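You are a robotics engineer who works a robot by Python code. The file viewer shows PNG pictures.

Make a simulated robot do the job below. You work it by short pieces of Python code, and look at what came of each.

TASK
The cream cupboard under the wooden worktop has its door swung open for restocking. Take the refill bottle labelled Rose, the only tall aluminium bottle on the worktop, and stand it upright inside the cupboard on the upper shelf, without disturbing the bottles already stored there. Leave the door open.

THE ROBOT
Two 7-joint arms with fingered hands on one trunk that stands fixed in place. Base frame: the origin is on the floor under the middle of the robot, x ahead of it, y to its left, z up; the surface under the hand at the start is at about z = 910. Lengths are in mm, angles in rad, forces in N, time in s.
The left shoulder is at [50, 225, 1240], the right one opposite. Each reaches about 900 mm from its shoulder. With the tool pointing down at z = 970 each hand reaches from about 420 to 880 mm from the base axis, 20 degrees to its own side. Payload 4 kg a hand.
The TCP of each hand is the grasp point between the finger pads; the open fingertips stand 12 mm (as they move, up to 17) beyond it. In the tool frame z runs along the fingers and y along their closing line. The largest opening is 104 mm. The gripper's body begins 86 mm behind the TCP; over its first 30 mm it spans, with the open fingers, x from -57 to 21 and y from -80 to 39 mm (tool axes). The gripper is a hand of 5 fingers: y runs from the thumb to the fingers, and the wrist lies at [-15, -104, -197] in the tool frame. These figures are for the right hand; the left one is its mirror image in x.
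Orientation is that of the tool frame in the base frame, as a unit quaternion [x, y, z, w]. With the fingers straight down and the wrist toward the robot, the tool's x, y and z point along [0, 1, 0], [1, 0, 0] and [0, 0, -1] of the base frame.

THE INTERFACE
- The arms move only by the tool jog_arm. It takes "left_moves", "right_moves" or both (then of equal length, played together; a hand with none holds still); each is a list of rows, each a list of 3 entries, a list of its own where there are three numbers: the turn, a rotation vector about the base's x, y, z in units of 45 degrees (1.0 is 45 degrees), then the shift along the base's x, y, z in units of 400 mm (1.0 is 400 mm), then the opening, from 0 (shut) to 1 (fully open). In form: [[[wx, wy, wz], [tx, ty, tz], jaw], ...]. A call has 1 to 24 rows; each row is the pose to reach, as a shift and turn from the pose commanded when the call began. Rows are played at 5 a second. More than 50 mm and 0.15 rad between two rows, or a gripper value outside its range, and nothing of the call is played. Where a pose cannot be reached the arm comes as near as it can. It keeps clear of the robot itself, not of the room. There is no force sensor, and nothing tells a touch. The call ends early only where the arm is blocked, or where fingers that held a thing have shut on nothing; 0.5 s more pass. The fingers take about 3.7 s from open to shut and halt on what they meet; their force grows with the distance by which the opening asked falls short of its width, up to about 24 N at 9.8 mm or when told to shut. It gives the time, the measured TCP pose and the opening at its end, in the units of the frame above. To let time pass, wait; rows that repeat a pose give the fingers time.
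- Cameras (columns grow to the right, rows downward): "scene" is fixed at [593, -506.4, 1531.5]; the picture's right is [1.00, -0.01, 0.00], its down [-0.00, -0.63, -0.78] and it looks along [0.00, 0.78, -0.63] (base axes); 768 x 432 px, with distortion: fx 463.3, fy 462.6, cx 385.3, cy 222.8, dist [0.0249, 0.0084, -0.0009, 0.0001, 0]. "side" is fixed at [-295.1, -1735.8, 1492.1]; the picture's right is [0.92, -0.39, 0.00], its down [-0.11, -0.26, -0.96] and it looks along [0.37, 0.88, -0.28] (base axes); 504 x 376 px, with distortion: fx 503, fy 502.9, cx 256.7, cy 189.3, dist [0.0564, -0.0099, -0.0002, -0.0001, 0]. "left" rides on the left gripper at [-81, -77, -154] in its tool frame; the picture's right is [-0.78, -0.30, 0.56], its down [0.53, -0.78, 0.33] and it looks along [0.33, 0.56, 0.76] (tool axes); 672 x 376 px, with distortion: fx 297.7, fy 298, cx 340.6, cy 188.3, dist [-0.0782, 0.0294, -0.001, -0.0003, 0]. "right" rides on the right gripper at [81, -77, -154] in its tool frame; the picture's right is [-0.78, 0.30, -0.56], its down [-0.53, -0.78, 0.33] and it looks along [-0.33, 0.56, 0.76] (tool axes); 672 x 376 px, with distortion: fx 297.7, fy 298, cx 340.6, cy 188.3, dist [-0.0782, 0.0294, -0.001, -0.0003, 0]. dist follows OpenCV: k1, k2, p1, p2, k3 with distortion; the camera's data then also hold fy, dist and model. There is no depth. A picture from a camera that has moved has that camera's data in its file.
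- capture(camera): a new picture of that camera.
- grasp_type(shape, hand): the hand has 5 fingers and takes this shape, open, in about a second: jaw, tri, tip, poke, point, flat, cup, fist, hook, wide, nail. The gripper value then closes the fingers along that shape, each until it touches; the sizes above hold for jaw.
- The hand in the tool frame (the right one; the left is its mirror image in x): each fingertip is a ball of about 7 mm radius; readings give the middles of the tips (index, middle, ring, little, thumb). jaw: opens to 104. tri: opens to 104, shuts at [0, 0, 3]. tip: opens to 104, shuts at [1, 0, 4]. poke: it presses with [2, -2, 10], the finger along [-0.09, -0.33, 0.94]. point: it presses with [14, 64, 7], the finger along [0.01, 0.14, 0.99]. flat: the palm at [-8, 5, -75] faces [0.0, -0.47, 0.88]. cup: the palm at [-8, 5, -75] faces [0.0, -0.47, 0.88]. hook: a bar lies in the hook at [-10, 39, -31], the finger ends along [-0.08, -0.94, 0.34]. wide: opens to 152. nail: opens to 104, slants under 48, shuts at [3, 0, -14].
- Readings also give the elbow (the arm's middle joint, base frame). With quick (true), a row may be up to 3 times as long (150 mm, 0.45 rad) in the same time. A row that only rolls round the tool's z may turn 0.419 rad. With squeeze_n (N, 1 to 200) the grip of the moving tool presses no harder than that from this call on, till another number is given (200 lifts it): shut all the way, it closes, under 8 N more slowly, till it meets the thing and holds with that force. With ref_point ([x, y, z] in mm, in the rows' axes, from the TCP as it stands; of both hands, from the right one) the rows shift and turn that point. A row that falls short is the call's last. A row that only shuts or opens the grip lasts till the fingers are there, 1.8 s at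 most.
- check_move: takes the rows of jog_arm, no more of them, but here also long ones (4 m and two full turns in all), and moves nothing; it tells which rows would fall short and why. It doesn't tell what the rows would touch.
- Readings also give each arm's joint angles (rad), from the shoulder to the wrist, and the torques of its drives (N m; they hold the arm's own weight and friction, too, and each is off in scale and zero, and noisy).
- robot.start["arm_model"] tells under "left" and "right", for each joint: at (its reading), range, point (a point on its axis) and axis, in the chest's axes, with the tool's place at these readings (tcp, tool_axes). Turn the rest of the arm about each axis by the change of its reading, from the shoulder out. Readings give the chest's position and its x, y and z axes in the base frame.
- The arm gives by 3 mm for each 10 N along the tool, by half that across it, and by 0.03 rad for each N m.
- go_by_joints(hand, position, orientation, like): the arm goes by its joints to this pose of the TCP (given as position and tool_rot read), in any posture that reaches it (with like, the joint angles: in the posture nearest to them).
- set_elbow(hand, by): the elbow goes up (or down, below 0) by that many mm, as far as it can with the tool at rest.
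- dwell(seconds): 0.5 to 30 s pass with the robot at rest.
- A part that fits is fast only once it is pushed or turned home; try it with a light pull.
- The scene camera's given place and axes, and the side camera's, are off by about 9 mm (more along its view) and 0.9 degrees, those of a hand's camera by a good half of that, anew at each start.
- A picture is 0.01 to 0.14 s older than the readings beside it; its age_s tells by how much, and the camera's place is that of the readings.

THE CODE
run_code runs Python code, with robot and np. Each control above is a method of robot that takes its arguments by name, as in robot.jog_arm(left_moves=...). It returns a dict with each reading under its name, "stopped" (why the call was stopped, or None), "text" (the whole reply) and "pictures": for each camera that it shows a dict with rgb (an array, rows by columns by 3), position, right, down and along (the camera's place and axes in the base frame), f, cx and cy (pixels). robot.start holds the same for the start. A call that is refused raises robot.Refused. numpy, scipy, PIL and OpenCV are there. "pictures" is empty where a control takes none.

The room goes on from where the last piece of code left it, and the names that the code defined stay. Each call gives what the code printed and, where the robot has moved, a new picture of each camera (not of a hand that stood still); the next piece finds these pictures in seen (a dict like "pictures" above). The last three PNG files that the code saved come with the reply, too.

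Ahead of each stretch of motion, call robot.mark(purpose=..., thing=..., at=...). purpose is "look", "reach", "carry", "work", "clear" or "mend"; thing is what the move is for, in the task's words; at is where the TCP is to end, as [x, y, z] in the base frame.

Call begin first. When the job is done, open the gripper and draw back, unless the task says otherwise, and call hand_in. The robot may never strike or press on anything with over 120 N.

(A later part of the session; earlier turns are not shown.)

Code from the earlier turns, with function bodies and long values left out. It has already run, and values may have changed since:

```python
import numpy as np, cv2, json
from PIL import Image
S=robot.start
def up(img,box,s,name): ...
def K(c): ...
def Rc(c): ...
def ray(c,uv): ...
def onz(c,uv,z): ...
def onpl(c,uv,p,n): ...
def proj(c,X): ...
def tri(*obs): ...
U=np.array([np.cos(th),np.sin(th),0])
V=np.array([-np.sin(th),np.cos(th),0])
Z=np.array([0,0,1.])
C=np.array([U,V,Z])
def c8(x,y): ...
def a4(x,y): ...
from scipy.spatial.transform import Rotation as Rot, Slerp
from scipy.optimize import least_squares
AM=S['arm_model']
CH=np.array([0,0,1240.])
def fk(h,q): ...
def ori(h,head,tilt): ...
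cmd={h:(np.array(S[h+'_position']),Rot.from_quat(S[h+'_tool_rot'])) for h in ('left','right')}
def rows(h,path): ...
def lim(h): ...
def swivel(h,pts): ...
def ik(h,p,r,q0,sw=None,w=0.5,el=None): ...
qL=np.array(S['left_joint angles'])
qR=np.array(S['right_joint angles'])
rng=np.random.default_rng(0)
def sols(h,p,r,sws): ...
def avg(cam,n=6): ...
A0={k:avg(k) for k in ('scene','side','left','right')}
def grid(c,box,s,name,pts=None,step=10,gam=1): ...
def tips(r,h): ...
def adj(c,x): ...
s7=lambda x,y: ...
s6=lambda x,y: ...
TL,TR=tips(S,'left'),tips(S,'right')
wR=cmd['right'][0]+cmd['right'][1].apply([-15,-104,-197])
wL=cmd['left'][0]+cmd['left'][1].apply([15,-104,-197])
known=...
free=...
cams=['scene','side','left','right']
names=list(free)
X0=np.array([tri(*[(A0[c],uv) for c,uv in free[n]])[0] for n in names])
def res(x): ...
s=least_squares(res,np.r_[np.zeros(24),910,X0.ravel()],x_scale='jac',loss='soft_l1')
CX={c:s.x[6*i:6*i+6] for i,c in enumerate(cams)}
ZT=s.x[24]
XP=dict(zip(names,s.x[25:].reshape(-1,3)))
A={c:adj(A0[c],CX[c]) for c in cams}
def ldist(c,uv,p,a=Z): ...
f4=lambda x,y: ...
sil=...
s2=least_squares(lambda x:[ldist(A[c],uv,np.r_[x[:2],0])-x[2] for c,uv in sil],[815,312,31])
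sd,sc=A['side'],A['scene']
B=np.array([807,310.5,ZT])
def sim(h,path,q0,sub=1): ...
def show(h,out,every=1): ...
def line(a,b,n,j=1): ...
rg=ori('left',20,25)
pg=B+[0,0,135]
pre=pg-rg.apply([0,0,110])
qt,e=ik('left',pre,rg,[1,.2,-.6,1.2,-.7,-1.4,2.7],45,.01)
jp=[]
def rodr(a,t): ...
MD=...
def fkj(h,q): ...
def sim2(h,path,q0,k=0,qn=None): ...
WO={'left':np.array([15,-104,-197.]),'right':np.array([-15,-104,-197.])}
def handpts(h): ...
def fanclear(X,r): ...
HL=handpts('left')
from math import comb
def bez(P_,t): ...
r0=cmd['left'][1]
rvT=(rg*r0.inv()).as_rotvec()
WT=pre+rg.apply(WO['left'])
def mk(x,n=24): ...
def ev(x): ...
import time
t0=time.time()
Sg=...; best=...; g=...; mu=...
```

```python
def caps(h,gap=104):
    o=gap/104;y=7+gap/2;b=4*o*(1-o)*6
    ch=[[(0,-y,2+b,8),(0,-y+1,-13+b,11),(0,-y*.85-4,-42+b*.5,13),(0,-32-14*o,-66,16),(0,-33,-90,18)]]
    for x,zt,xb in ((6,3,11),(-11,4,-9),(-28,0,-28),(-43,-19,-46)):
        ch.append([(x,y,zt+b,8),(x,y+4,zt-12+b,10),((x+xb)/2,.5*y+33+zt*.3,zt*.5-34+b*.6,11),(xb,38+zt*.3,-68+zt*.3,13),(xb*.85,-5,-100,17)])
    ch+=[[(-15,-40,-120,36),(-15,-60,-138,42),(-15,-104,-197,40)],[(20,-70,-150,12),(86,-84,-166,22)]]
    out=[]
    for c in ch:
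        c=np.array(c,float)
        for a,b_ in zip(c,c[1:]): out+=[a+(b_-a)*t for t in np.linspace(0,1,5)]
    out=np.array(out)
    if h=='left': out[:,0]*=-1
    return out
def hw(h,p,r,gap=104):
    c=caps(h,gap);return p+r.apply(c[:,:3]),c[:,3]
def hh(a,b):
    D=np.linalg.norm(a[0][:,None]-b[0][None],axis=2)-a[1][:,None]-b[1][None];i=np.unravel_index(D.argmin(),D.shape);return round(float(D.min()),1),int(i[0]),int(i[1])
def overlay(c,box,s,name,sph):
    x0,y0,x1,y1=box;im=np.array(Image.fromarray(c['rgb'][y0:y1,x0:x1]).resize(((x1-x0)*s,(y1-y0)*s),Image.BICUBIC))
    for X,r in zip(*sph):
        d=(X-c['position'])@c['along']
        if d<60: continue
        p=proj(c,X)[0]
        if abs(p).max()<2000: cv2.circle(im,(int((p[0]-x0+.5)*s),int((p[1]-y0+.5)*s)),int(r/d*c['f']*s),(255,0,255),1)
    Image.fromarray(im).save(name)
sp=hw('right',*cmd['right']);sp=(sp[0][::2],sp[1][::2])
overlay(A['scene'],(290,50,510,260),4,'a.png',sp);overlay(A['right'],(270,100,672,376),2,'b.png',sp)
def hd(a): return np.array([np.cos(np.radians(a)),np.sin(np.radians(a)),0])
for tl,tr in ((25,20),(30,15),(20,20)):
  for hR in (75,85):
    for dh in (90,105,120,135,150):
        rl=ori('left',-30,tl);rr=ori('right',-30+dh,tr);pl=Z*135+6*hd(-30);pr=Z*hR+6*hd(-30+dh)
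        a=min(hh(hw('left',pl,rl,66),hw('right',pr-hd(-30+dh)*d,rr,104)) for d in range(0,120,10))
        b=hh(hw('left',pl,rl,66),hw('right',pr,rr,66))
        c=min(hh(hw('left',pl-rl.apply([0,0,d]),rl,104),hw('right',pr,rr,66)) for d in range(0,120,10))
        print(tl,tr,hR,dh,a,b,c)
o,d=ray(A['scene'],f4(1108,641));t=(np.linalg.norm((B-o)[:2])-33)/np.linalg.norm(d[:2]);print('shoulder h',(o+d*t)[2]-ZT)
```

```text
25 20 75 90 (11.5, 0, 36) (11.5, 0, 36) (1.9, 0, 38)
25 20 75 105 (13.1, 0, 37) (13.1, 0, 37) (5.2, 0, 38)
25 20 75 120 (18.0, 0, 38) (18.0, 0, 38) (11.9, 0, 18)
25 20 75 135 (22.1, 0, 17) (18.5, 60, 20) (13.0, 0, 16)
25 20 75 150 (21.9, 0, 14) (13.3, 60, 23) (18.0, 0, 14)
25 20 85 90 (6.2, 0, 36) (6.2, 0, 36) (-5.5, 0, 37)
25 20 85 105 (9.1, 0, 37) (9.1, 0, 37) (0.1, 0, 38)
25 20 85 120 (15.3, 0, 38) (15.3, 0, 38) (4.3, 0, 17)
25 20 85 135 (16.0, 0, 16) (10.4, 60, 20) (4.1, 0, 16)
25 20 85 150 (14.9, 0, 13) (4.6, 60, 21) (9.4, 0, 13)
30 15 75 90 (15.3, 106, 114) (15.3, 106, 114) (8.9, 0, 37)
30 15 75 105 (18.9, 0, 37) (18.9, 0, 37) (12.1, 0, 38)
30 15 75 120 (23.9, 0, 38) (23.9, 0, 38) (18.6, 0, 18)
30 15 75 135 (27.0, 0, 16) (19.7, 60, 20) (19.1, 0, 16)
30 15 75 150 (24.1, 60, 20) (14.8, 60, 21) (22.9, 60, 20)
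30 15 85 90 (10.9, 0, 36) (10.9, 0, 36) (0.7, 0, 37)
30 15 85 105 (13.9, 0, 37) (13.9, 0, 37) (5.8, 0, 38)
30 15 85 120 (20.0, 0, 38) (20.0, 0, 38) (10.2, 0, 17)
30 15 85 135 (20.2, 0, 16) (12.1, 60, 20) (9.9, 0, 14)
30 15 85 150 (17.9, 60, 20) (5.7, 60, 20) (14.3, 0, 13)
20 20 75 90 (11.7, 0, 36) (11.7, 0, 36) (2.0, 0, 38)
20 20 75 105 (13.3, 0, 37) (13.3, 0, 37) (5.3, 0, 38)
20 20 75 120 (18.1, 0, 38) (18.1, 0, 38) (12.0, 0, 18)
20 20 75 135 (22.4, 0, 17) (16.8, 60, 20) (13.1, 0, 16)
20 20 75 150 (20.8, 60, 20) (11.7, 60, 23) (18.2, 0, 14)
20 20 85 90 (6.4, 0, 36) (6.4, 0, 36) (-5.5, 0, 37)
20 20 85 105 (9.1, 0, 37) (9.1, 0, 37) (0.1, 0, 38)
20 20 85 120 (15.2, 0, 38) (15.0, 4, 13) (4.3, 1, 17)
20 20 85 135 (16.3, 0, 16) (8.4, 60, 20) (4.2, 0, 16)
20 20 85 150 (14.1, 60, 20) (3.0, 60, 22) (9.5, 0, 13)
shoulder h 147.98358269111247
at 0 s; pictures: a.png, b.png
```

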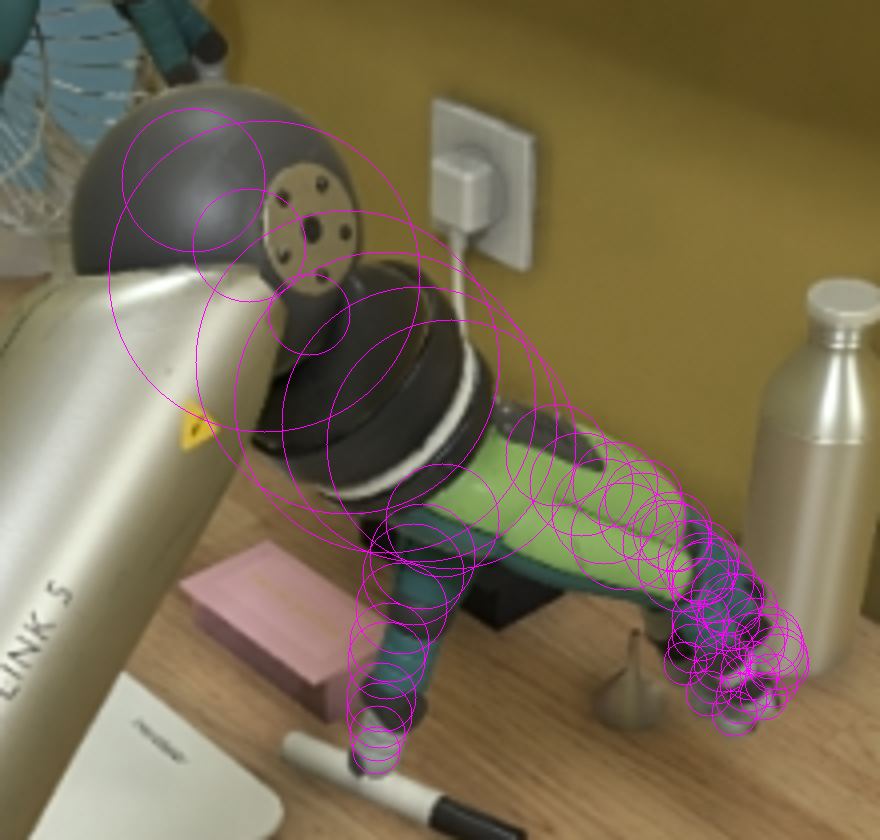

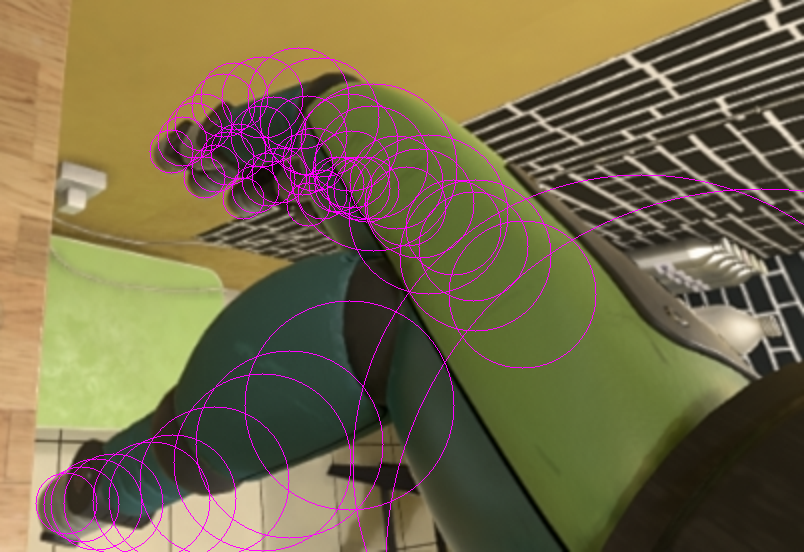

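```python
def caps(h,gap=104):
    o=gap/104;y=7+gap/2;b=4*o*(1-o)*6
    ch=[[(0,-y,2+b,8),(0,-y+2,-13+b,11),(1,-y*.8+2,-38+b*.5,13),(3,-18-12*o,-62,17),(3,-15,-85,17)]]
    for x,zt,xb in ((6,3,11),(-11,4,-9),(-28,0,-28),(-43,-19,-46)):
        ch.append([(x,y,zt+b,8),(x,y+4,zt-12+b,10),((x+xb)/2,.5*y+33+zt*.3,zt*.5-34+b*.6,11),(xb,38+zt*.3,-66+zt*.3,13),(xb*.85,-5,-98,17)])
    ch+=[[(-15,-40,-120,34),(-15,-60,-138,40),(-15,-104,-197,40)],[(20,-70,-150,12),(86,-84,-166,22)]]
    out=[]
    for c in ch:
        c=np.array(c,float)
        for a,b_ in zip(c,c[1:]): out+=[a+(b_-a)*t for t in np.linspace(0,1,5)]
    out=np.array(out)
    if h=='left': out[:,0]*=-1
    return out
def body(h,p,r,pts,gap=104):
    X,rr_=hw(h,p,r,gap);ts=np.linspace(0,1,12)[:,None]
    return np.vstack([X,pts[1]+(pts[3]-pts[1])*ts,pts[3]+(pts[5]-pts[3])*ts]),np.r_[rr_,np.linspace(56,46,12),np.linspace(46,38,12)]
def boxd(s,lo,hi):
    Y=s[0]@C.T;d=np.maximum(np.array(lo)-Y,Y-np.array(hi));return (np.linalg.norm(np.maximum(d,0),axis=1)+np.minimum(d.max(1),0)-s[1]).min()
OB=dict(top=([246,-483,875],[870,478,909]),beaker=([365,-386,900],[438,-310,1003]),funnel=([692,-285,900],[732,-245,959]),boxes=([575,-176,900],[770,-55,942]),
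 scale=([300,-280,900],[530,-70,925]),wall=([868,-900,0],[900,900,2000]),lwall=([-500,490,0],[900,600,2000]),wshelf=([700,-500,1320],[900,500,1380]),
 door=([-195,-500,100],[275,-447,872]),sideR=([280,-483,100],[870,-458,875]),sideL=([235,-18,100],[870,478,875]),rail=([280,-483,855],[380,0,875]),shelf=([285,-470,518],[870,0,537]))
def clr(s,n=3):
    d={k:boxd(s,*v) for k,v in OB.items()};d['fan']=fanclear(*s)
    return [(k,round(v)) for k,v in sorted(d.items(),key=lambda kv:kv[1])[:n]]
rg=ori('left',20,30);pg=B+Z*133+6*hd(20);pre=pg-rg.apply([0,0,110]);rvT=(rg*r0.inv()).as_rotvec();WT=pre+rg.apply(WO['left'])
LP=mk(best[1])
H=np.array([560,83,1040.]);rl=ori('left',-40,30);rr=ori('right',90,15);pl=H+Z*133+6*hd(-40);pr=H+Z*73+6*hd(90);prr=pr-125*hd(90)
RP=line(cmd['right'],(prr,rr),24)
L2=line((pre,rg),(pg,rg),4);L3=[(bez([pg,pg+[-10,-10,110],pl],t),x[1],.6) for t,x in zip(np.arange(1,13)/12,line((pg,rg),(pl,rl),12))]
LA=LP+L2+L3+[L3[-1]]*4;RA=RP+[RP[-1]]*16+line((prr,rr),(pr,rr),4)
ol=sim2('left',LA,qL);orr=sim2('right',RA,qR);b0=body('right',*cmd['right'],fk('right',qR)[2])
for i in range(1,len(LA),2):
    bl=body('left',*LA[i][:2],ol[i][2],104*LA[i][2]);br=body('right',*RA[i][:2],orr[i][2])
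    print(i,ol[i][0].round(2),round(ol[i][1]),(C@LA[i][0]).round(),clr(bl,2),'|',orr[i][0].round(2),clr(br,1),hh(bl,br)[0],hh(bl,b0)[0])
idx=[1,3,5,7,9,11,12,13,14,15,17,19,21,23,27,29,31,33,35,39,40,41,42,43]
print(robot.check_move(left_moves=rows('left',[LA[i] for i in idx]),right_moves=rows('right',[RA[i] for i in idx]))['text'])
cu=lambda u,v,z:U*u+V*v+Z*z
way=[(pr,rr),(cu(300,-340,1105),ori('right',100,15)),(cu(180,-340,1020),ori('right',100,15)),(cu(175,-300,870),ori('right',72,15)),(cu(180,-300,650),ori('right',65,15)),(cu(370,-300,630),ori('right',65,15)),(cu(370,-300,605),ori('right',65,15))]
RB=sum([line(a,b,6,.6) for a,b in zip(way,way[1:])],[]);ob=sim2('right',RB,orr[-1][0])
for i in range(1,len(RB),2): print(i,ob[i][0].round(2),round(ob[i][1]),'E',(C@ob[i][2][3]).round(),'W',(C@ob[i][2][5]).round(),clr(body('right',*RB[i][:2],ob[i][2],66)))
print(robot.check_move(right_moves=rows('right',[RP[-1]]+[(p,r,.6) for p,r in way]))['text'])
```

```text
1 [-0.28  1.88  0.56  2.25  1.29 -1.02  1.14] 0 [ 567.  -80. 1189.] [('fan', 67), ('lwall', 85)] | [ 1.29  0.3  -0.93  1.51  0.89 -1.5   0.66] [('beaker', 108)] 210.5 199.2
3 [-0.31  1.8   0.58  2.3   1.21 -0.83  1.09] 0 [ 548. -111. 1200.] [('lwall', 75), ('fan', 83)] | [ 1.24  0.34 -0.88  1.56  0.92 -1.46  0.71] [('beaker', 106)] 223.9 184.7
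5 [-0.32  1.7   0.58  2.34  1.14 -0.7   1.07] 0 [ 529. -123. 1203.] [('lwall', 63), ('fan', 85)] | [ 1.18  0.37 -0.83  1.61  0.94 -1.41  0.76] [('beaker', 104)] 221.3 162.0
7 [-0.34  1.6   0.56  2.38  1.06 -0.63  1.08] 0 [ 518. -124. 1197.] [('lwall', 53), ('fan', 82)] | [ 1.12  0.4  -0.78  1.66  0.97 -1.37  0.81] [('beaker', 103)] 235.2 156.4
9 [-0.37  1.51  0.53  2.41  0.94 -0.6   1.17] 0 [ 518. -122. 1185.] [('lwall', 47), ('fan', 76)] | [ 1.05  0.43 -0.73  1.71  0.99 -1.31  0.86] [('beaker', 102)] 263.1 165.8
11 [-0.37  1.49  0.45  2.41  0.72 -0.59  1.41] 0 [ 530. -122. 1168.] [('lwall', 45), ('fan', 67)] | [ 0.98  0.46 -0.67  1.75  1.01 -1.25  0.9 ] [('beaker', 101)] 273.3 186.6
13 [-0.37  1.61  0.31  2.39  0.35 -0.61  1.92] 0 [ 555. -126. 1149.] [('lwall', 55), ('fan', 57)] | [ 0.91  0.48 -0.62  1.79  1.04 -1.19  0.94] [('beaker', 101)] 269.8 217.4
15 [-0.64  1.82  0.43  2.34  0.09 -0.78  2.45] 0 [ 590. -136. 1130.] [('fan', 53), ('lwall', 94)] | [ 0.83  0.5  -0.57  1.83  1.06 -1.13  0.98] [('beaker', 101)] 264.7 205.3
17 [-0.87  2.02  0.57  2.24  0.13 -1.03  2.77] 0 [ 631. -152. 1112.] [('fan', 64), ('boxes', 142)] | [ 0.75  0.51 -0.53  1.86  1.07 -1.06  1.02] [('beaker', 101)] 267.2 171.7
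19 [-1.04  2.24  0.71  2.08  0.33 -1.27  3.  ] 1 [ 675. -174. 1099.] [('fan', 40), ('wall', 131)] | [ 0.67  0.51 -0.48  1.89  1.09 -0.99  1.05] [('door', 91)] 260.5 140.8
21 [-1.15  2.43  0.96  1.82  0.55 -1.54  3.  ] 81 [ 712. -207. 1093.] [('fan', 33), ('wall', 104)] | [ 0.59  0.51 -0.43  1.92  1.11 -0.92  1.08] [('door', 75)] 193.7 104.5
23 [-1.15  2.57  1.14  1.46  0.76 -1.81  3.  ] 181 [ 732. -255. 1097.] [('fan', 53), ('wshelf', 91)] | [ 0.51  0.5  -0.39  1.95  1.13 -0.84  1.1 ] [('door', 60)] 120.1 68.7
25 [-1.15  2.57  1.09  1.3   0.76 -1.67  3.  ] 232 [ 777. -272. 1069.] [('wshelf', 50), ('fan', 52)] | [ 0.51  0.5  -0.39  1.95  1.13 -0.84  1.1 ] [('door', 60)] 125.9 69.5
27 [-1.15  2.57  1.02  1.13  0.8  -1.53  3.  ] 295 [ 821. -289. 1042.] [('wshelf', -7), ('wall', 13)] | [ 0.51  0.5  -0.39  1.95  1.13 -0.84  1.1 ] [('door', 60)] 147.7 75.7
29 [-1.15  2.57  0.99  1.23  0.75 -1.42  3.  ] 219 [ 808. -289. 1076.] [('wshelf', 23), ('wall', 23)] | [ 0.51  0.5  -0.39  1.95  1.13 -0.84  1.1 ] [('door', 60)] 159.8 95.9
31 [-1.15  2.57  0.99  1.39  0.69 -1.34  3.  ] 138 [ 777. -291. 1105.] [('fan', 50), ('wall', 50)] | [ 0.51  0.5  -0.39  1.95  1.13 -0.84  1.1 ] [('door', 60)] 174.5 112.3
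33 [-1.15  2.56  1.    1.6   0.63 -1.3   3.  ] 73 [ 729. -293. 1129.] [('fan', 50), ('wshelf', 83)] | [ 0.51  0.5  -0.39  1.95  1.13 -0.84  1.1 ] [('door', 60)] 192.1 70.0
35 [-1.15  2.47  1.05  1.82  0.58 -1.3   3.  ] 33 [ 664. -297. 1149.] [('fan', 38), ('wshelf', 118)] | [ 0.51  0.5  -0.39  1.95  1.13 -0.84  1.1 ] [('door', 60)] 187.7 66.9
37 [-1.15  2.43  1.12  2.04  0.56 -1.33  3.  ] 13 [ 581. -301. 1163.] [('fan', 35), ('wshelf', 136)] | [ 0.51  0.5  -0.39  1.95  1.13 -0.84  1.1 ] [('door', 60)] 132.8 39.8
39 [-1.15  2.46  1.21  2.25  0.56 -1.41  3.  ] 16 [ 481. -306. 1173.] [('fan', 39), ('wshelf', 137)] | [ 0.51  0.5  -0.39  1.95  1.13 -0.84  1.1 ] [('door', 60)] 91.2 55.7
41 [-1.15  2.46  1.21  2.25  0.56 -1.41  3.  ] 18 [ 481. -306. 1173.] [('fan', 39), ('wshelf', 137)] | [ 0.55  0.36 -0.48  1.93  0.93 -0.86  1.2 ] [('door', 55)] 55.0 55.7
43 [-1.15  2.46  1.21  2.25  0.56 -1.41  3.  ] 18 [ 481. -306. 1173.] [('fan', 39), ('wshelf', 137)] | [ 0.58  0.21 -0.56  1.88  0.76 -0.87  1.28] [('door', 64)] 18.1 55.7
every row is in reach
left fingertips at the last pose, as now bent (base frame): [[606.0, 120.0, 1177.0], [601.0, 125.0, 1162.0], [592.0, 134.0, 1149.0], [572.0, 147.0, 1145.0], [528.0, 33.0, 1172.0]]
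right fingertips at the last pose, as now bent (base frame): [[618.0, 93.0, 1119.0], [619.0, 89.0, 1102.0], [619.0, 81.0, 1087.0], [618.0, 59.0, 1077.0], [501.0, 90.0, 1113.0]]
1 [ 0.51  0.38 -0.5   2.02  0.94 -0.87  1.21] 0 E [ -51. -409.  961.] W [ 222. -402. 1147.] [('door', 51), ('beaker', 61), ('top', 155)]
3 [ 0.42  0.54 -0.41  2.12  1.17 -0.85  1.11] 0 E [-114. -427.  970.] W [ 167. -429. 1144.] [('door', 54), ('beaker', 59), ('top', 153)]
5 [ 0.29  0.7  -0.28  2.19  1.43 -0.83  0.94] 0 E [-180. -435.  986.] W [ 112. -455. 1142.] [('door', 69), ('beaker', 69), ('top', 150)]
7 [ 0.09  0.77 -0.18  2.24  1.54 -0.77  0.8 ] 0 E [-233. -415.  990.] W [  72. -455. 1113.] [('beaker', 77), ('door', 81), ('top', 122)]
9 [-0.13  0.8  -0.05  2.26  1.68 -0.75  0.6 ] 0 E [-280. -387.  996.] W [  32. -455. 1085.] [('top', 93), ('beaker', 104), ('door', 106)]
11 [-0.34  0.78  0.09  2.26  1.81 -0.78  0.39] 0 E [-317. -351. 1000.] W [  -8. -455. 1057.] [('top', 77), ('door', 111), ('rail', 124)]
13 [-0.5   0.66  0.05  2.28  1.65 -0.62  0.34] 0 E [-336. -294.  989.] W [ -26. -409. 1007.] [('top', 42), ('door', 68), ('rail', 90)]
15 [-0.62  0.52 -0.02  2.24  1.54 -0.47  0.23] 0 E [-342. -232.  980.] W [ -39. -362.  957.] [('top', 30), ('door', 47), ('rail', 71)]
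17 [-0.7   0.35 -0.07  2.16  1.59 -0.34 -0.02] 0 E [-334. -167.  975.] W [ -45. -313.  907.] [('top', 34), ('door', 64), ('rail', 68)]
19 [-0.65  0.16 -0.02  1.92  1.84 -0.48 -0.44] 0 E [-291. -120.  953.] W [ -44. -304.  833.] [('door', 66), ('top', 77), ('rail', 85)]
21 [-0.57  0.01  0.07  1.64  1.98 -0.62 -0.73] 0 E [-241.  -96.  934.] W [ -42. -295.  760.] [('door', 68), ('sideR', 129), ('rail', 140)]
23 [-0.44 -0.09  0.17  1.31  2.08 -0.76 -0.99] 0 E [-189. -100.  915.] W [ -40. -286.  687.] [('door', 70), ('shelf', 115), ('sideR', 130)]
25 [-0.32 -0.14  0.14  1.22  2.05 -0.7  -1.01] 0 E [-146. -111.  904.] W [  23. -286.  680.] [('door', 70), ('shelf', 74), ('sideR', 94)]
27 [-0.18 -0.2   0.13  1.08  2.04 -0.65 -1.08] 0 E [ -96. -127.  898.] W [  86. -286.  673.] [('shelf', 54), ('door', 70), ('sideR', 82)]
29 [-0.01 -0.26  0.17  0.87  2.06 -0.64 -1.19] 0 E [ -40. -149.  900.] W [ 150. -286.  667.] [('shelf', 47), ('door', 78), ('sideR', 81)]
31 [ 0.02 -0.26  0.2   0.8   2.08 -0.67 -1.24] 0 E [ -33. -155.  901.] W [ 150. -286.  658.] [('shelf', 39), ('door', 78), ('sideR', 81)]
33 [ 0.05 -0.26  0.23  0.73  2.1  -0.69 -1.28] 0 E [ -26. -163.  902.] W [ 150. -286.  650.] [('shelf', 30), ('door', 78), ('sideR', 81)]
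35 [ 0.08 -0.25  0.26  0.66  2.12 -0.73 -1.33] 0 E [ -18. -172.  902.] W [ 150. -286.  642.] [('shelf', 22), ('door', 78), ('sideR', 81)]
every row is in reach
right fingertips at the last pose, as now bent (base frame): [[531.0, -10.0, 611.0], [531.0, -14.0, 594.0], [527.0, -21.0, 579.0], [516.0, -40.0, 569.0], [424.0, 37.0, 605.0]]
at 0 s; pictures: scene, side
```

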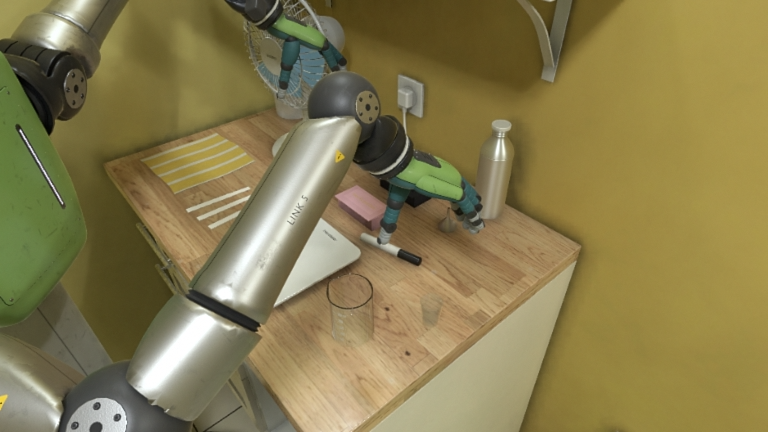

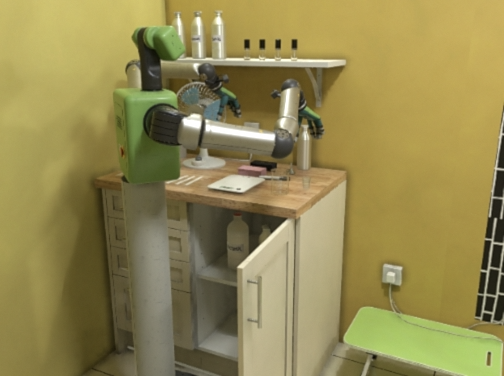

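```python
def ev(x):
    pa=mk(x);out=sim2('left',pa,qL);ps=np.array([cmd['left'][0]]+[p for p,_,_ in pa]);rs=[r0]+[r for _,r,_ in pa]
    Lp=np.linalg.norm(np.diff(ps,axis=0),axis=1).sum();Lr=sum((b*a.inv()).magnitude() for a,b in zip(rs,rs[1:]))
    cl=min(fanclear(p+r.apply(HL[:,:3]),HL[:,3]) for p,r,_ in pa[1:])
    Q=np.array([o[0] for o in out]);er=max(o[1] for o in out);ev_=max((C@o[2][3])[1] for o in out);d2=np.diff(Q[5:20,1]).max()
    zmin=ps[:,2].min()
    return Lp+150*Lr+15*max(0,55-cl)+3000*max(0,Q[:,3].max()-2.45)+3000*max(0,-1.92-Q[:,5].min())+2*er+6000*max(0,d2+.05)+10*max(0,ev_-410)+5*max(0,1040-zmin),(round(Lp),round(Lr,2),round(cl),round(Q[:,3].max(),2),round(er),round(d2,3),round(ev_),round(zmin))
t0=time.time();mu=best[1];Sg=np.eye(12)*45**2;best=(1e9,)
for g in range(25):
    xs=rng.multivariate_normal(mu,Sg,60);rs_=[ev(x) for x in xs];o=np.argsort([r[0] for r in rs_])[:10]
    if rs_[o[0]][0]<best[0]: best=(rs_[o[0]][0],xs[o[0]],rs_[o[0]][1])
    d=xs[o]-mu;Sg=.6*Sg+.4*d.T@d/10;mu=xs[o].mean(0)
    if time.time()-t0>70: break
print(best)
def resample(paths,v=35,w=.125,ein=True,eout=True):
    # paths: {hand: dense list (equal length)} starting after the commanded pose
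    full={h:[(cmd[h][0],cmd[h][1],JAW[h])]+list(p) for h,p in paths.items()}
    ds=np.max([[max(np.linalg.norm(b[0]-a[0])/v,(b[1]*a[1].inv()).magnitude()/w,1e-6) for a,b in zip(f,f[1:])] for f in full.values()],0)
    s=np.r_[0,np.cumsum(ds)];a=[.35,.7] if ein else [];b=[.7,.35] if eout else []
    n=max(0,int(np.ceil(s[-1]-sum(a)-sum(b))));st=np.cumsum(a+[1]*n+b);st=np.minimum(st/st[-1]*s[-1],s[-1]);out={}
    for h,f in full.items():
        sl=Slerp(s,Rot.concatenate([x[1] for x in f]));Pp=np.array([x[0] for x in f])
        out[h]=[(np.array([np.interp(t,s,Pp[:,k]) for k in range(3)]),sl(t),float(np.interp(t,s,[x[2] for x in f]))) for t in st]
    return out
JAW={'left':1,'right':1}
M1=resample({'left':mk(best[1],200),'right':line(cmd['right'],(prr,rr),200)},w=.14)
print(len(M1['left']))
ol=sim2('left',M1['left'],qL);orr=sim2('right',M1['right'],qR)
for i in range(len(ol)):
    bl=body('left',*M1['left'][i][:2],ol[i][2]);br=body('right',*M1['right'][i][:2],orr[i][2])
    print(i,ol[i][0].round(2),(C@M1['left'][i][0]).round(),(C@ol[i][2][3]).round(),clr(bl,2),hh(bl,br)[0])
print(robot.check_move(left_moves=rows('left',M1['left'][-24:]),right_moves=rows('right',M1['right'][-24:]))['text'])
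```

```text
(np.float64(824.0382093392315), array([ -48.647,   10.931,  128.028, -431.113,  314.051, -244.929,
          3.749,   12.305, -171.842, -178.117,  -86.015, -371.305]), (409, 2.76, 55, np.float64(2.45), 0, np.float64(-0.053), 404, 1097))
22
0 [-0.25  1.95  0.53  2.2   1.41 -1.26  1.22] [ 573.  -33. 1176.] [ 431.  351. 1370.] [('fan', 34), ('lwall', 93)] 193.7
1 [-0.27  1.96  0.56  2.2   1.41 -1.18  1.21] [ 569.  -55. 1185.] [ 433.  347. 1373.] [('fan', 53), ('wshelf', 93)] 198.3
2 [-0.29  1.93  0.58  2.23  1.37 -1.07  1.22] [ 560.  -79. 1190.] [ 435.  351. 1361.] [('fan', 68), ('lwall', 93)] 212.4
3 [-0.31  1.85  0.59  2.28  1.29 -0.97  1.24] [ 549.  -96. 1188.] [ 437.  361. 1339.] [('fan', 74), ('lwall', 83)] 232.1
4 [-0.33  1.76  0.58  2.33  1.19 -0.87  1.27] [ 536. -108. 1184.] [ 436.  373. 1307.] [('lwall', 71), ('fan', 76)] 256.0
5 [-0.35  1.64  0.56  2.38  1.06 -0.77  1.32] [ 525. -115. 1178.] [ 431.  386. 1268.] [('lwall', 58), ('fan', 75)] 269.5
6 [-0.39  1.53  0.53  2.42  0.89 -0.67  1.39] [ 517. -119. 1171.] [ 421.  397. 1228.] [('lwall', 47), ('fan', 72)] 268.0
7 [-0.4   1.43  0.45  2.45  0.66 -0.57  1.53] [ 516. -122. 1163.] [ 410.  403. 1195.] [('lwall', 41), ('fan', 69)] 268.1
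8 [-0.3   1.33  0.26  2.44  0.38 -0.53  1.73] [ 524. -127. 1155.] [ 402.  402. 1160.] [('lwall', 42), ('fan', 66)] 257.9
9 [-0.14  1.17  0.08  2.41  0.22 -0.58  1.8 ] [ 542. -134. 1147.] [ 394.  385. 1105.] [('lwall', 59), ('fan', 64)] 248.6
10 [-0.02  1.01 -0.03  2.37  0.1  -0.67  1.82] [ 567. -144. 1139.] [ 388.  354. 1053.] [('fan', 65), ('lwall', 90)] 243.0
11 [ 0.08  0.86 -0.11  2.31  0.   -0.77  1.82] [ 593. -155. 1132.] [ 384.  316. 1013.] [('top', 58), ('fan', 68)] 242.6
12 [ 0.17  0.73 -0.16  2.25 -0.1  -0.88  1.84] [ 620. -166. 1125.] [381. 273. 983.] [('top', 28), ('sideL', 62)] 247.6
13 [ 0.25  0.6  -0.2   2.17 -0.21 -0.99  1.85] [ 645. -177. 1119.] [380. 229. 964.] [('top', 9), ('sideL', 43)] 244.9
14 [ 0.33  0.49 -0.23  2.09 -0.33 -1.09  1.88] [ 667. -188. 1114.] [379. 185. 952.] [('top', -3), ('sideL', 31)] 244.9
15 [ 0.41  0.39 -0.26  2.   -0.44 -1.19  1.91] [ 687. -198. 1109.] [379. 142. 949.] [('top', -6), ('sideL', 28)] 231.0
16 [ 0.48  0.3  -0.28  1.9  -0.55 -1.29  1.95] [ 703. -209. 1104.] [379. 101. 951.] [('top', -4), ('sideL', 30)] 204.3
17 [ 0.56  0.21 -0.29  1.79 -0.65 -1.38  2.  ] [ 716. -219. 1101.] [380.  62. 960.] [('top', 5), ('sideL', 39)] 180.6
18 [ 0.64  0.13 -0.3   1.67 -0.75 -1.48  2.06] [ 725. -230. 1098.] [381.  25. 973.] [('top', 18), ('sideL', 52)] 161.5
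19 [ 0.73  0.06 -0.3   1.53 -0.83 -1.57  2.12] [ 730. -242. 1097.] [381. -10. 992.] [('top', 37), ('scale', 44)] 146.0
20 [ 0.79  0.01 -0.29  1.42 -0.88 -1.64  2.18] [ 732. -251. 1097.] [ 382.  -34. 1008.] [('scale', 44), ('top', 53)] 128.0
21 [ 0.83 -0.02 -0.29  1.36 -0.9  -1.67  2.21] [ 732. -255. 1097.] [ 382.  -45. 1017.] [('scale', 49), ('top', 62)] 120.1
every row is in reach
left fingertips at the last pose, as now bent (base frame): [[708.0, 336.0, 1100.0], [701.0, 335.0, 1085.0], [689.0, 331.0, 1072.0], [668.0, 320.0, 1069.0], [745.0, 225.0, 1096.0]]
right fingertips at the last pose, as now bent (base frame): [[618.0, -32.0, 1119.0], [619.0, -36.0, 1102.0], [619.0, -44.0, 1087.0], [618.0, -66.0, 1077.0], [501.0, -35.0, 1113.0]]
at 0 s; pictures: scene, side
```

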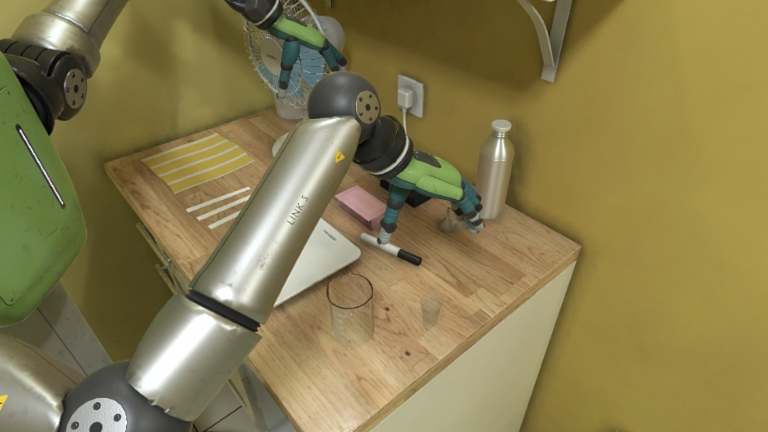

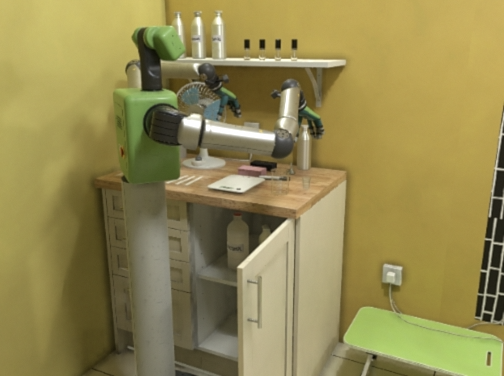

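```python
LOG=[]
def play(M,sl=slice(None),**kw):
    global last
    M={h:p[sl] for h,p in M.items()}
    r=robot.jog_arm(**{h+'_moves':rows(h,p) for h,p in M.items()},**kw)
    for h,p in M.items(): cmd[h]=(p[-1][0],p[-1][1]);JAW[h]=p[-1][2]
    last=r;LOG.append((M,r));print('t',r['time_s'],'stopped',r['stopped'],[l for l in r['text'].split('\n') if not l.startswith(('left_','right_','chest','time'))])
    for h in ('left','right'):
        print(h,'pos',r[h+'_position'],'err',(np.array(r[h+'_position'])-cmd[h][0]).round(1),(Rot.from_quat(r[h+'_tool_rot'])*cmd[h][1].inv()).as_rotvec().round(3),'gap',r[h+'_finger_gap'],'q',r[h+'_joint angles'],'E',(C@r[h+'_elbow']).round(),'tq',r[h+'_joint torques'])
    return r
robot.mark(purpose='reach',thing='refill bottle labelled Rose',at=pg.round().tolist())
r=play(M1,slice(0,10))
print(ol[9][0],orr[9][0])
```

```text
t 2.5 stopped None ["left joints allow a turn about the tool's z of: [5.76, -1.92]", "right joints allow a turn about the tool's z of: [2.618, -3.316]"]
left pos [499.9, 247.1, 1146.2] err [-0.1 -2.3 -0.5] [-0.001 -0.003 -0.006] gap 103.7 q [-0.145, 1.197, 0.065, 2.409, 0.176, -0.569, 1.852] E [ 395.  385. 1115.] tq [8.7, 8.59, 7.7, 1.96, -0.84, 0.47, -0.02]
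right pos [590.6, -23.1, 1117.7] err [ 0.3 -0.8  1.2] [-0.  0. -0.] gap 103.9 q [0.866, 0.483, -0.586, 1.81, 1.047, -1.168, 0.958] E [ -16. -484. 1047.] tq [16.87, 0.57, 4.1, 3.85, -0.19, 1.12, 0.37]
[-0.141  1.174  0.075  2.41   0.215 -0.582  1.802] [ 0.869  0.489 -0.598  1.811  1.047 -1.157  0.965]
at 2 s; pictures: scene, right, left, side
```

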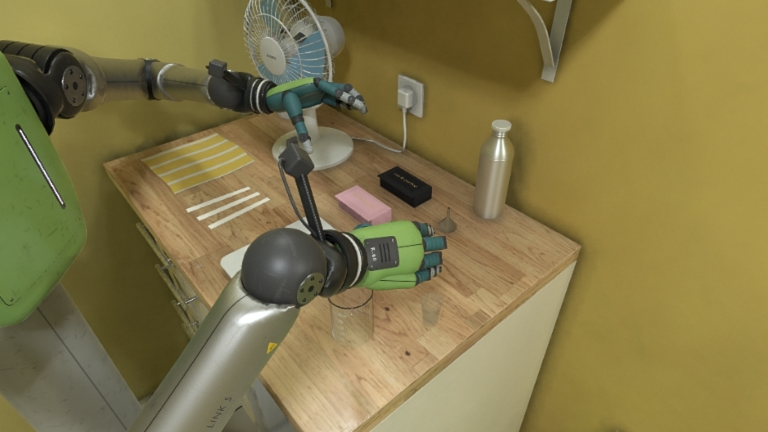

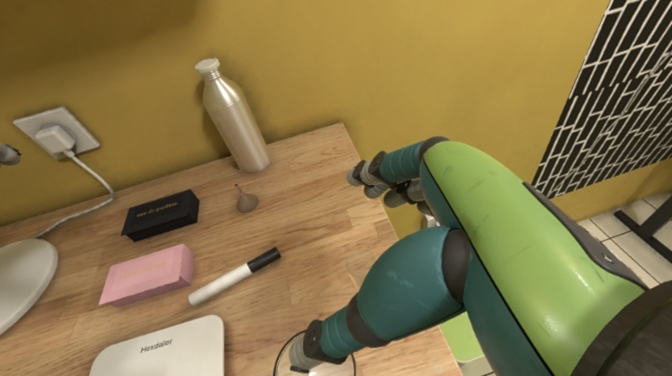

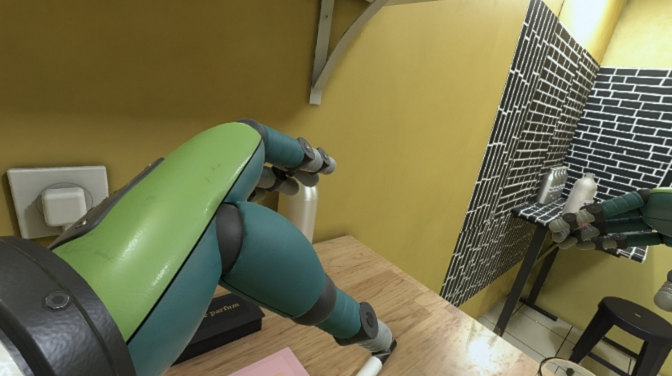

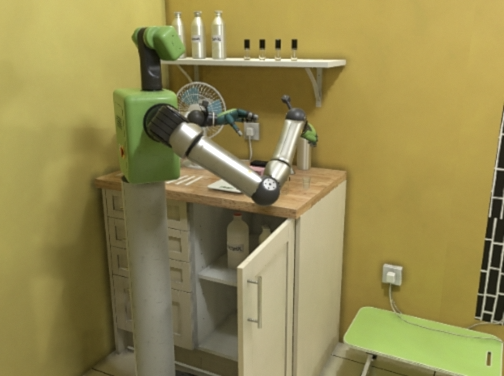

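```python
def look(cs=('scene','side','left','right'),n=4):
    raw={k:avg(k,n) for k in cs};RAW.append((raw,last));return {k:adj(raw[k],CX[k]) for k in cs}
RAW=[];A1=look()
def bmodel(b,a=Z,R_=33):
    e1=np.cross(a,[1,0,0]);e1/=np.linalg.norm(e1);e2=np.cross(a,e1)
    return np.array([b+a*h+r*(np.cos(t)*e1+np.sin(t)*e2) for h,r in ((3,R_),(75,R_),(148,R_),(208,17)) for t in np.linspace(0,6.283,24,endpoint=False)])
grid(A1['right'],(170,40,300,190),6,'a.png',bmodel(B),20)
grid(A1['scene'],(230,60,540,240),4,'b.png',bmodel(B),20)
def cem(ev,n,mu=None,sd_=60,T=60,G=25,N=50):
    t0=time.time();mu=np.zeros(n) if mu is None else mu;Sg=np.eye(n)*sd_**2;best=(1e9,)
    for g in range(G):
        xs=rng.multivariate_normal(mu,Sg,N);xs[0]=mu;rs_=[ev(x) for x in xs];o=np.argsort([r[0] for r in rs_])[:10]
        if rs_[o[0]][0]<best[0]: best=(rs_[o[0]][0],xs[o[0]],rs_[o[0]][1])
        d=xs[o]-mu;Sg=.6*Sg+.4*d.T@d/10;mu=xs[o].mean(0)
        if time.time()-t0>T: break
    return best
q1L=np.array(last['left_joint angles']);q1R=np.array(last['right_joint angles']);p0,r0=cmd['left'];rvT=(rg*r0.inv()).as_rotvec()
def mk2(x,n=14):
    Ps=[p0,p0+(pre-p0)/3+x[:3],p0+2*(pre-p0)/3+x[3:6],pre];Rs=[0*rvT,rvT/3+x[6:9]/200,2*rvT/3+x[9:12]/200,rvT]
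    return [(bez(Ps,t),Rot.from_rotvec(bez(Rs,t))*r0,1) for t in np.arange(1,n+1)/n]
def ev2(x):
    pa=mk2(x);out=sim2('left',pa,q1L);ps=np.array([p0]+[p for p,_,_ in pa]);rs=[r0]+[r for _,r,_ in pa]
    Lp=np.linalg.norm(np.diff(ps,axis=0),axis=1).sum();Lr=sum((b*a.inv()).magnitude() for a,b in zip(rs,rs[1:]))
    cl=min(fanclear(p+r.apply(HL[:,:3]),HL[:,3]) for p,r,_ in pa);Q=np.array([o[0] for o in out]);er=max(o[1] for o in out);ez=min(o[2][3][2] for o in out)
    return Lp+150*Lr+15*max(0,55-cl)+3000*max(0,Q[:,3].max()-2.45)+3000*max(0,-1.92-Q[:,5].min())+5*er+6*max(0,1020-ez),(round(Lp),round(Lr,2),round(cl),round(er),round(ez))
print(ev2(np.zeros(12)));b2=cem(ev2,12,T=40);print(b2)
LA=mk2(b2[1])+L2+L3;ol=sim2('left',LA,q1L)
for i in range(1,len(LA),2): print(i,ol[i][0].round(2),round(ol[i][1]),(C@LA[i][0]).round(),(C@ol[i][2][3]).round(),clr(body('left',*LA[i][:2],ol[i][2],104*LA[i][2]),3))
```

```text
(np.float64(781.7997605021623), (231, 1.51, 60, 0, 966))
(np.float64(466.32567145908587), array([ 80.158,  10.678,  -3.226,  21.625,   5.077,   6.084, -24.052,
        71.933,  82.523,  50.258,  29.043, -64.183]), (232, 1.56, 66, 0, 1020))
1 [ 0.35  0.95 -0.31  2.34  0.15 -1.11  1.85] 0 [ 592. -166. 1139.] [ 435.  296. 1052.] [('fan', 85), ('top', 97), ('sideL', 131)]
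3 [ 0.55  0.76 -0.43  2.2   0.05 -1.39  1.85] 0 [ 630. -190. 1132.] [ 451.  219. 1028.] [('top', 73), ('fan', 96), ('sideL', 107)]
5 [ 0.65  0.64 -0.49  2.07 -0.05 -1.51  1.88] 0 [ 658. -208. 1126.] [ 457.  169. 1023.] [('top', 68), ('fan', 87), ('sideL', 102)]
7 [ 0.71  0.55 -0.53  1.95 -0.16 -1.57  1.94] 0 [ 681. -222. 1120.] [ 458.  134. 1021.] [('top', 66), ('fan', 88), ('sideL', 100)]
9 [ 0.76  0.46 -0.57  1.82 -0.3  -1.62  2.03] 0 [ 698. -233. 1113.] [ 454.  100. 1020.] [('top', 65), ('fan', 96), ('sideL', 99)]
11 [ 0.81  0.35 -0.59  1.66 -0.45 -1.71  2.17] 0 [ 715. -244. 1106.] [ 447.   57. 1023.] [('top', 68), ('sideL', 102), ('scale', 104)]
13 [ 0.92  0.18 -0.58  1.36 -0.6  -1.83  2.38] 0 [ 732. -255. 1097.] [ 435.   -6. 1043.] [('top', 88), ('scale', 88), ('wshelf', 91)]
15 [ 0.98  0.15 -0.57  1.11 -0.58 -1.66  2.47] 0 [ 777. -272. 1069.] [ 437.  -22. 1059.] [('wall', 57), ('wshelf', 83), ('funnel', 89)]
17 [ 1.08  0.09 -0.58  0.77 -0.58 -1.47  2.58] 0 [ 821. -289. 1042.] [ 439.  -49. 1090.] [('wall', 13), ('funnel', 70), ('boxes', 81)]
19 [ 1.    0.2  -0.56  1.08 -0.49 -1.46  2.38] 0 [ 808. -289. 1076.] [ 449.  -11. 1067.] [('wall', 23), ('wshelf', 67), ('funnel', 101)]
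21 [ 0.93  0.27 -0.54  1.35 -0.37 -1.47  2.22] 0 [ 777. -291. 1105.] [ 454.   19. 1051.] [('wall', 50), ('wshelf', 57), ('top', 96)]
23 [ 0.87  0.33 -0.52  1.59 -0.25 -1.5   2.09] 0 [ 729. -293. 1129.] [ 454.   44. 1038.] [('top', 83), ('wshelf', 83), ('wall', 94)]
25 [ 0.82  0.36 -0.51  1.82 -0.14 -1.56  1.99] 0 [ 664. -297. 1149.] [ 451.   61. 1026.] [('top', 71), ('sideL', 105), ('fan', 108)]
27 [ 0.78  0.35 -0.53  2.04 -0.05 -1.64  1.93] 0 [ 581. -301. 1163.] [ 443.   65. 1016.] [('top', 61), ('sideL', 95), ('scale', 114)]
29 [ 0.76  0.3  -0.61  2.25 -0.01 -1.76  1.91] 0 [ 481. -306. 1173.] [ 430.   50. 1006.] [('top', 51), ('sideL', 85), ('scale', 99)]
at 2 s; pictures: a.png, b.png
```

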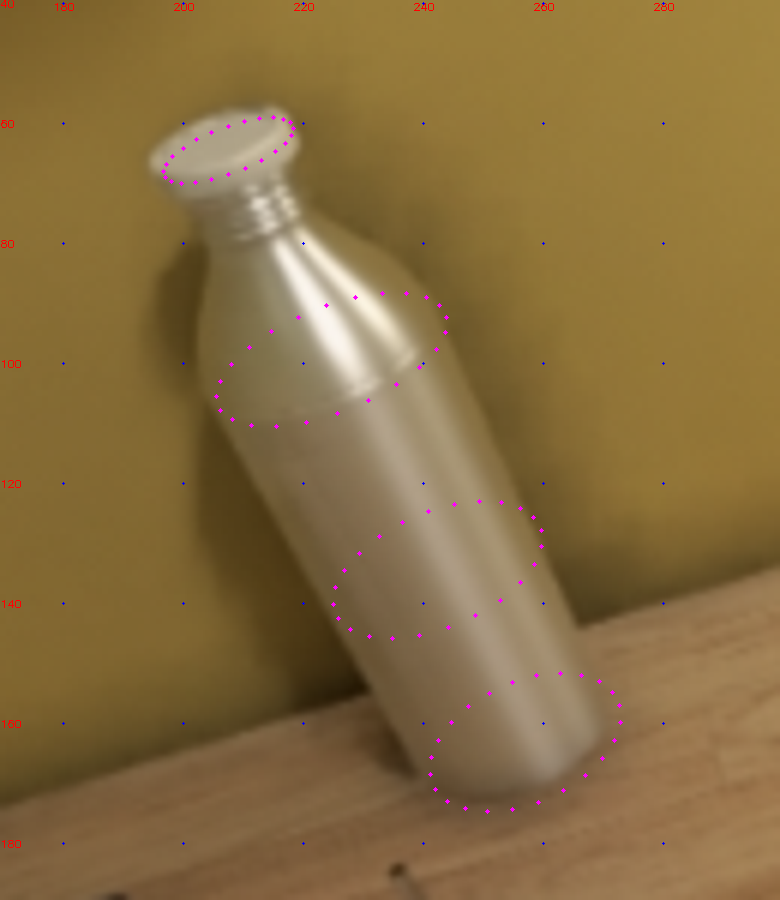

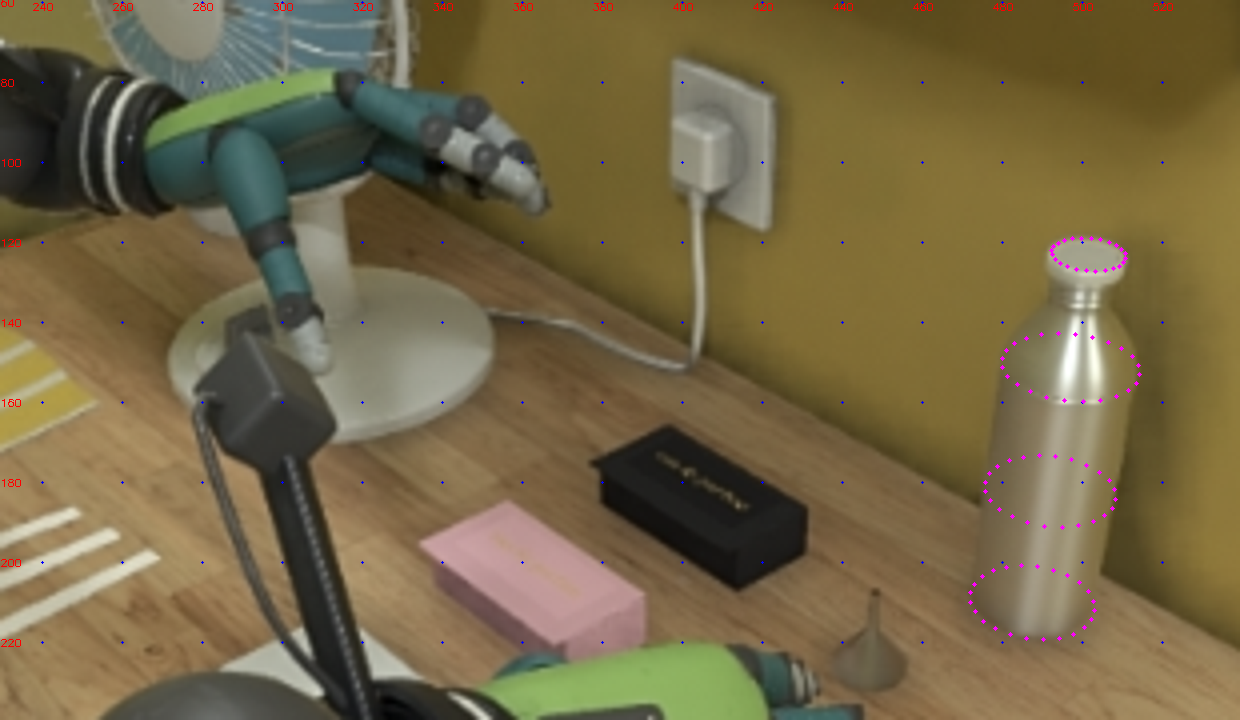

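```python
M2=resample({'left':mk2(b2[1],150),'right':line(cmd['right'],(prr,rr),150)},w=.135)
ol=sim2('left',M2['left'],q1L);orr=sim2('right',M2['right'],q1R)
print(len(ol),min(o[2][3][2] for o in ol),min(hh(body('left',*a[:2],o[2]),body('right',*b[:2],p[2]))[0] for a,b,o,p in zip(M2['left'],M2['right'],ol,orr)))
t=robot.check_move(left_moves=rows('left',M2['left']),right_moves=rows('right',M2['right']))['text'];print(t)
if t.startswith('every') and min(o[2][3][2] for o in ol)>1005:
    r=play(M2);A2=look()
    grid(A2['left'],(250,0,560,376),3,'a.png',bmodel(B),20)
    grid(A2['right'],(150,0,420,230),4,'b.png',np.vstack([bmodel(B),tips(r,'left')]),20)
```

```text
14 1019.1159608627853 120.1
every row is in reach
left fingertips at the last pose, as now bent (base frame): [[709.0, 336.0, 1100.0], [701.0, 335.0, 1085.0], [689.0, 331.0, 1072.0], [668.0, 320.0, 1069.0], [745.0, 225.0, 1096.0]]
right fingertips at the last pose, as now bent (base frame): [[618.0, -32.0, 1119.0], [619.0, -36.0, 1102.0], [619.0, -44.0, 1087.0], [617.0, -66.0, 1077.0], [501.0, -35.0, 1113.0]]
t 5.8 stopped None ["left joints allow a turn about the tool's z of: [3.316, -1.396]", "right joints allow a turn about the tool's z of: [2.967, -3.491]"]
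left pos [722.1, 278.6, 1097.3] err [-1.  -1.4  0.7] [-0.     0.001  0.001] gap 103.7 q [0.92, 0.18, -0.583, 1.361, -0.597, -1.831, 2.384] E [ 434.   -9. 1044.] tq [28.02, 0.62, 3.84, 3.8, -1.3, 0.3, -0.02]
right pos [560.2, -36.8, 1113.5] err [ 0.2 -0.8  0.5] [ 0.003 -0.002  0.002] gap 103.9 q [0.515, 0.497, -0.389, 1.944, 1.14, -0.843, 1.091] E [ -83. -435.  976.] tq [14.87, 2.43, 3.13, 4.67, 0.08, 1.08, 0.32]
at 6 s; pictures: scene, right, left, side, a.png, b.png
```

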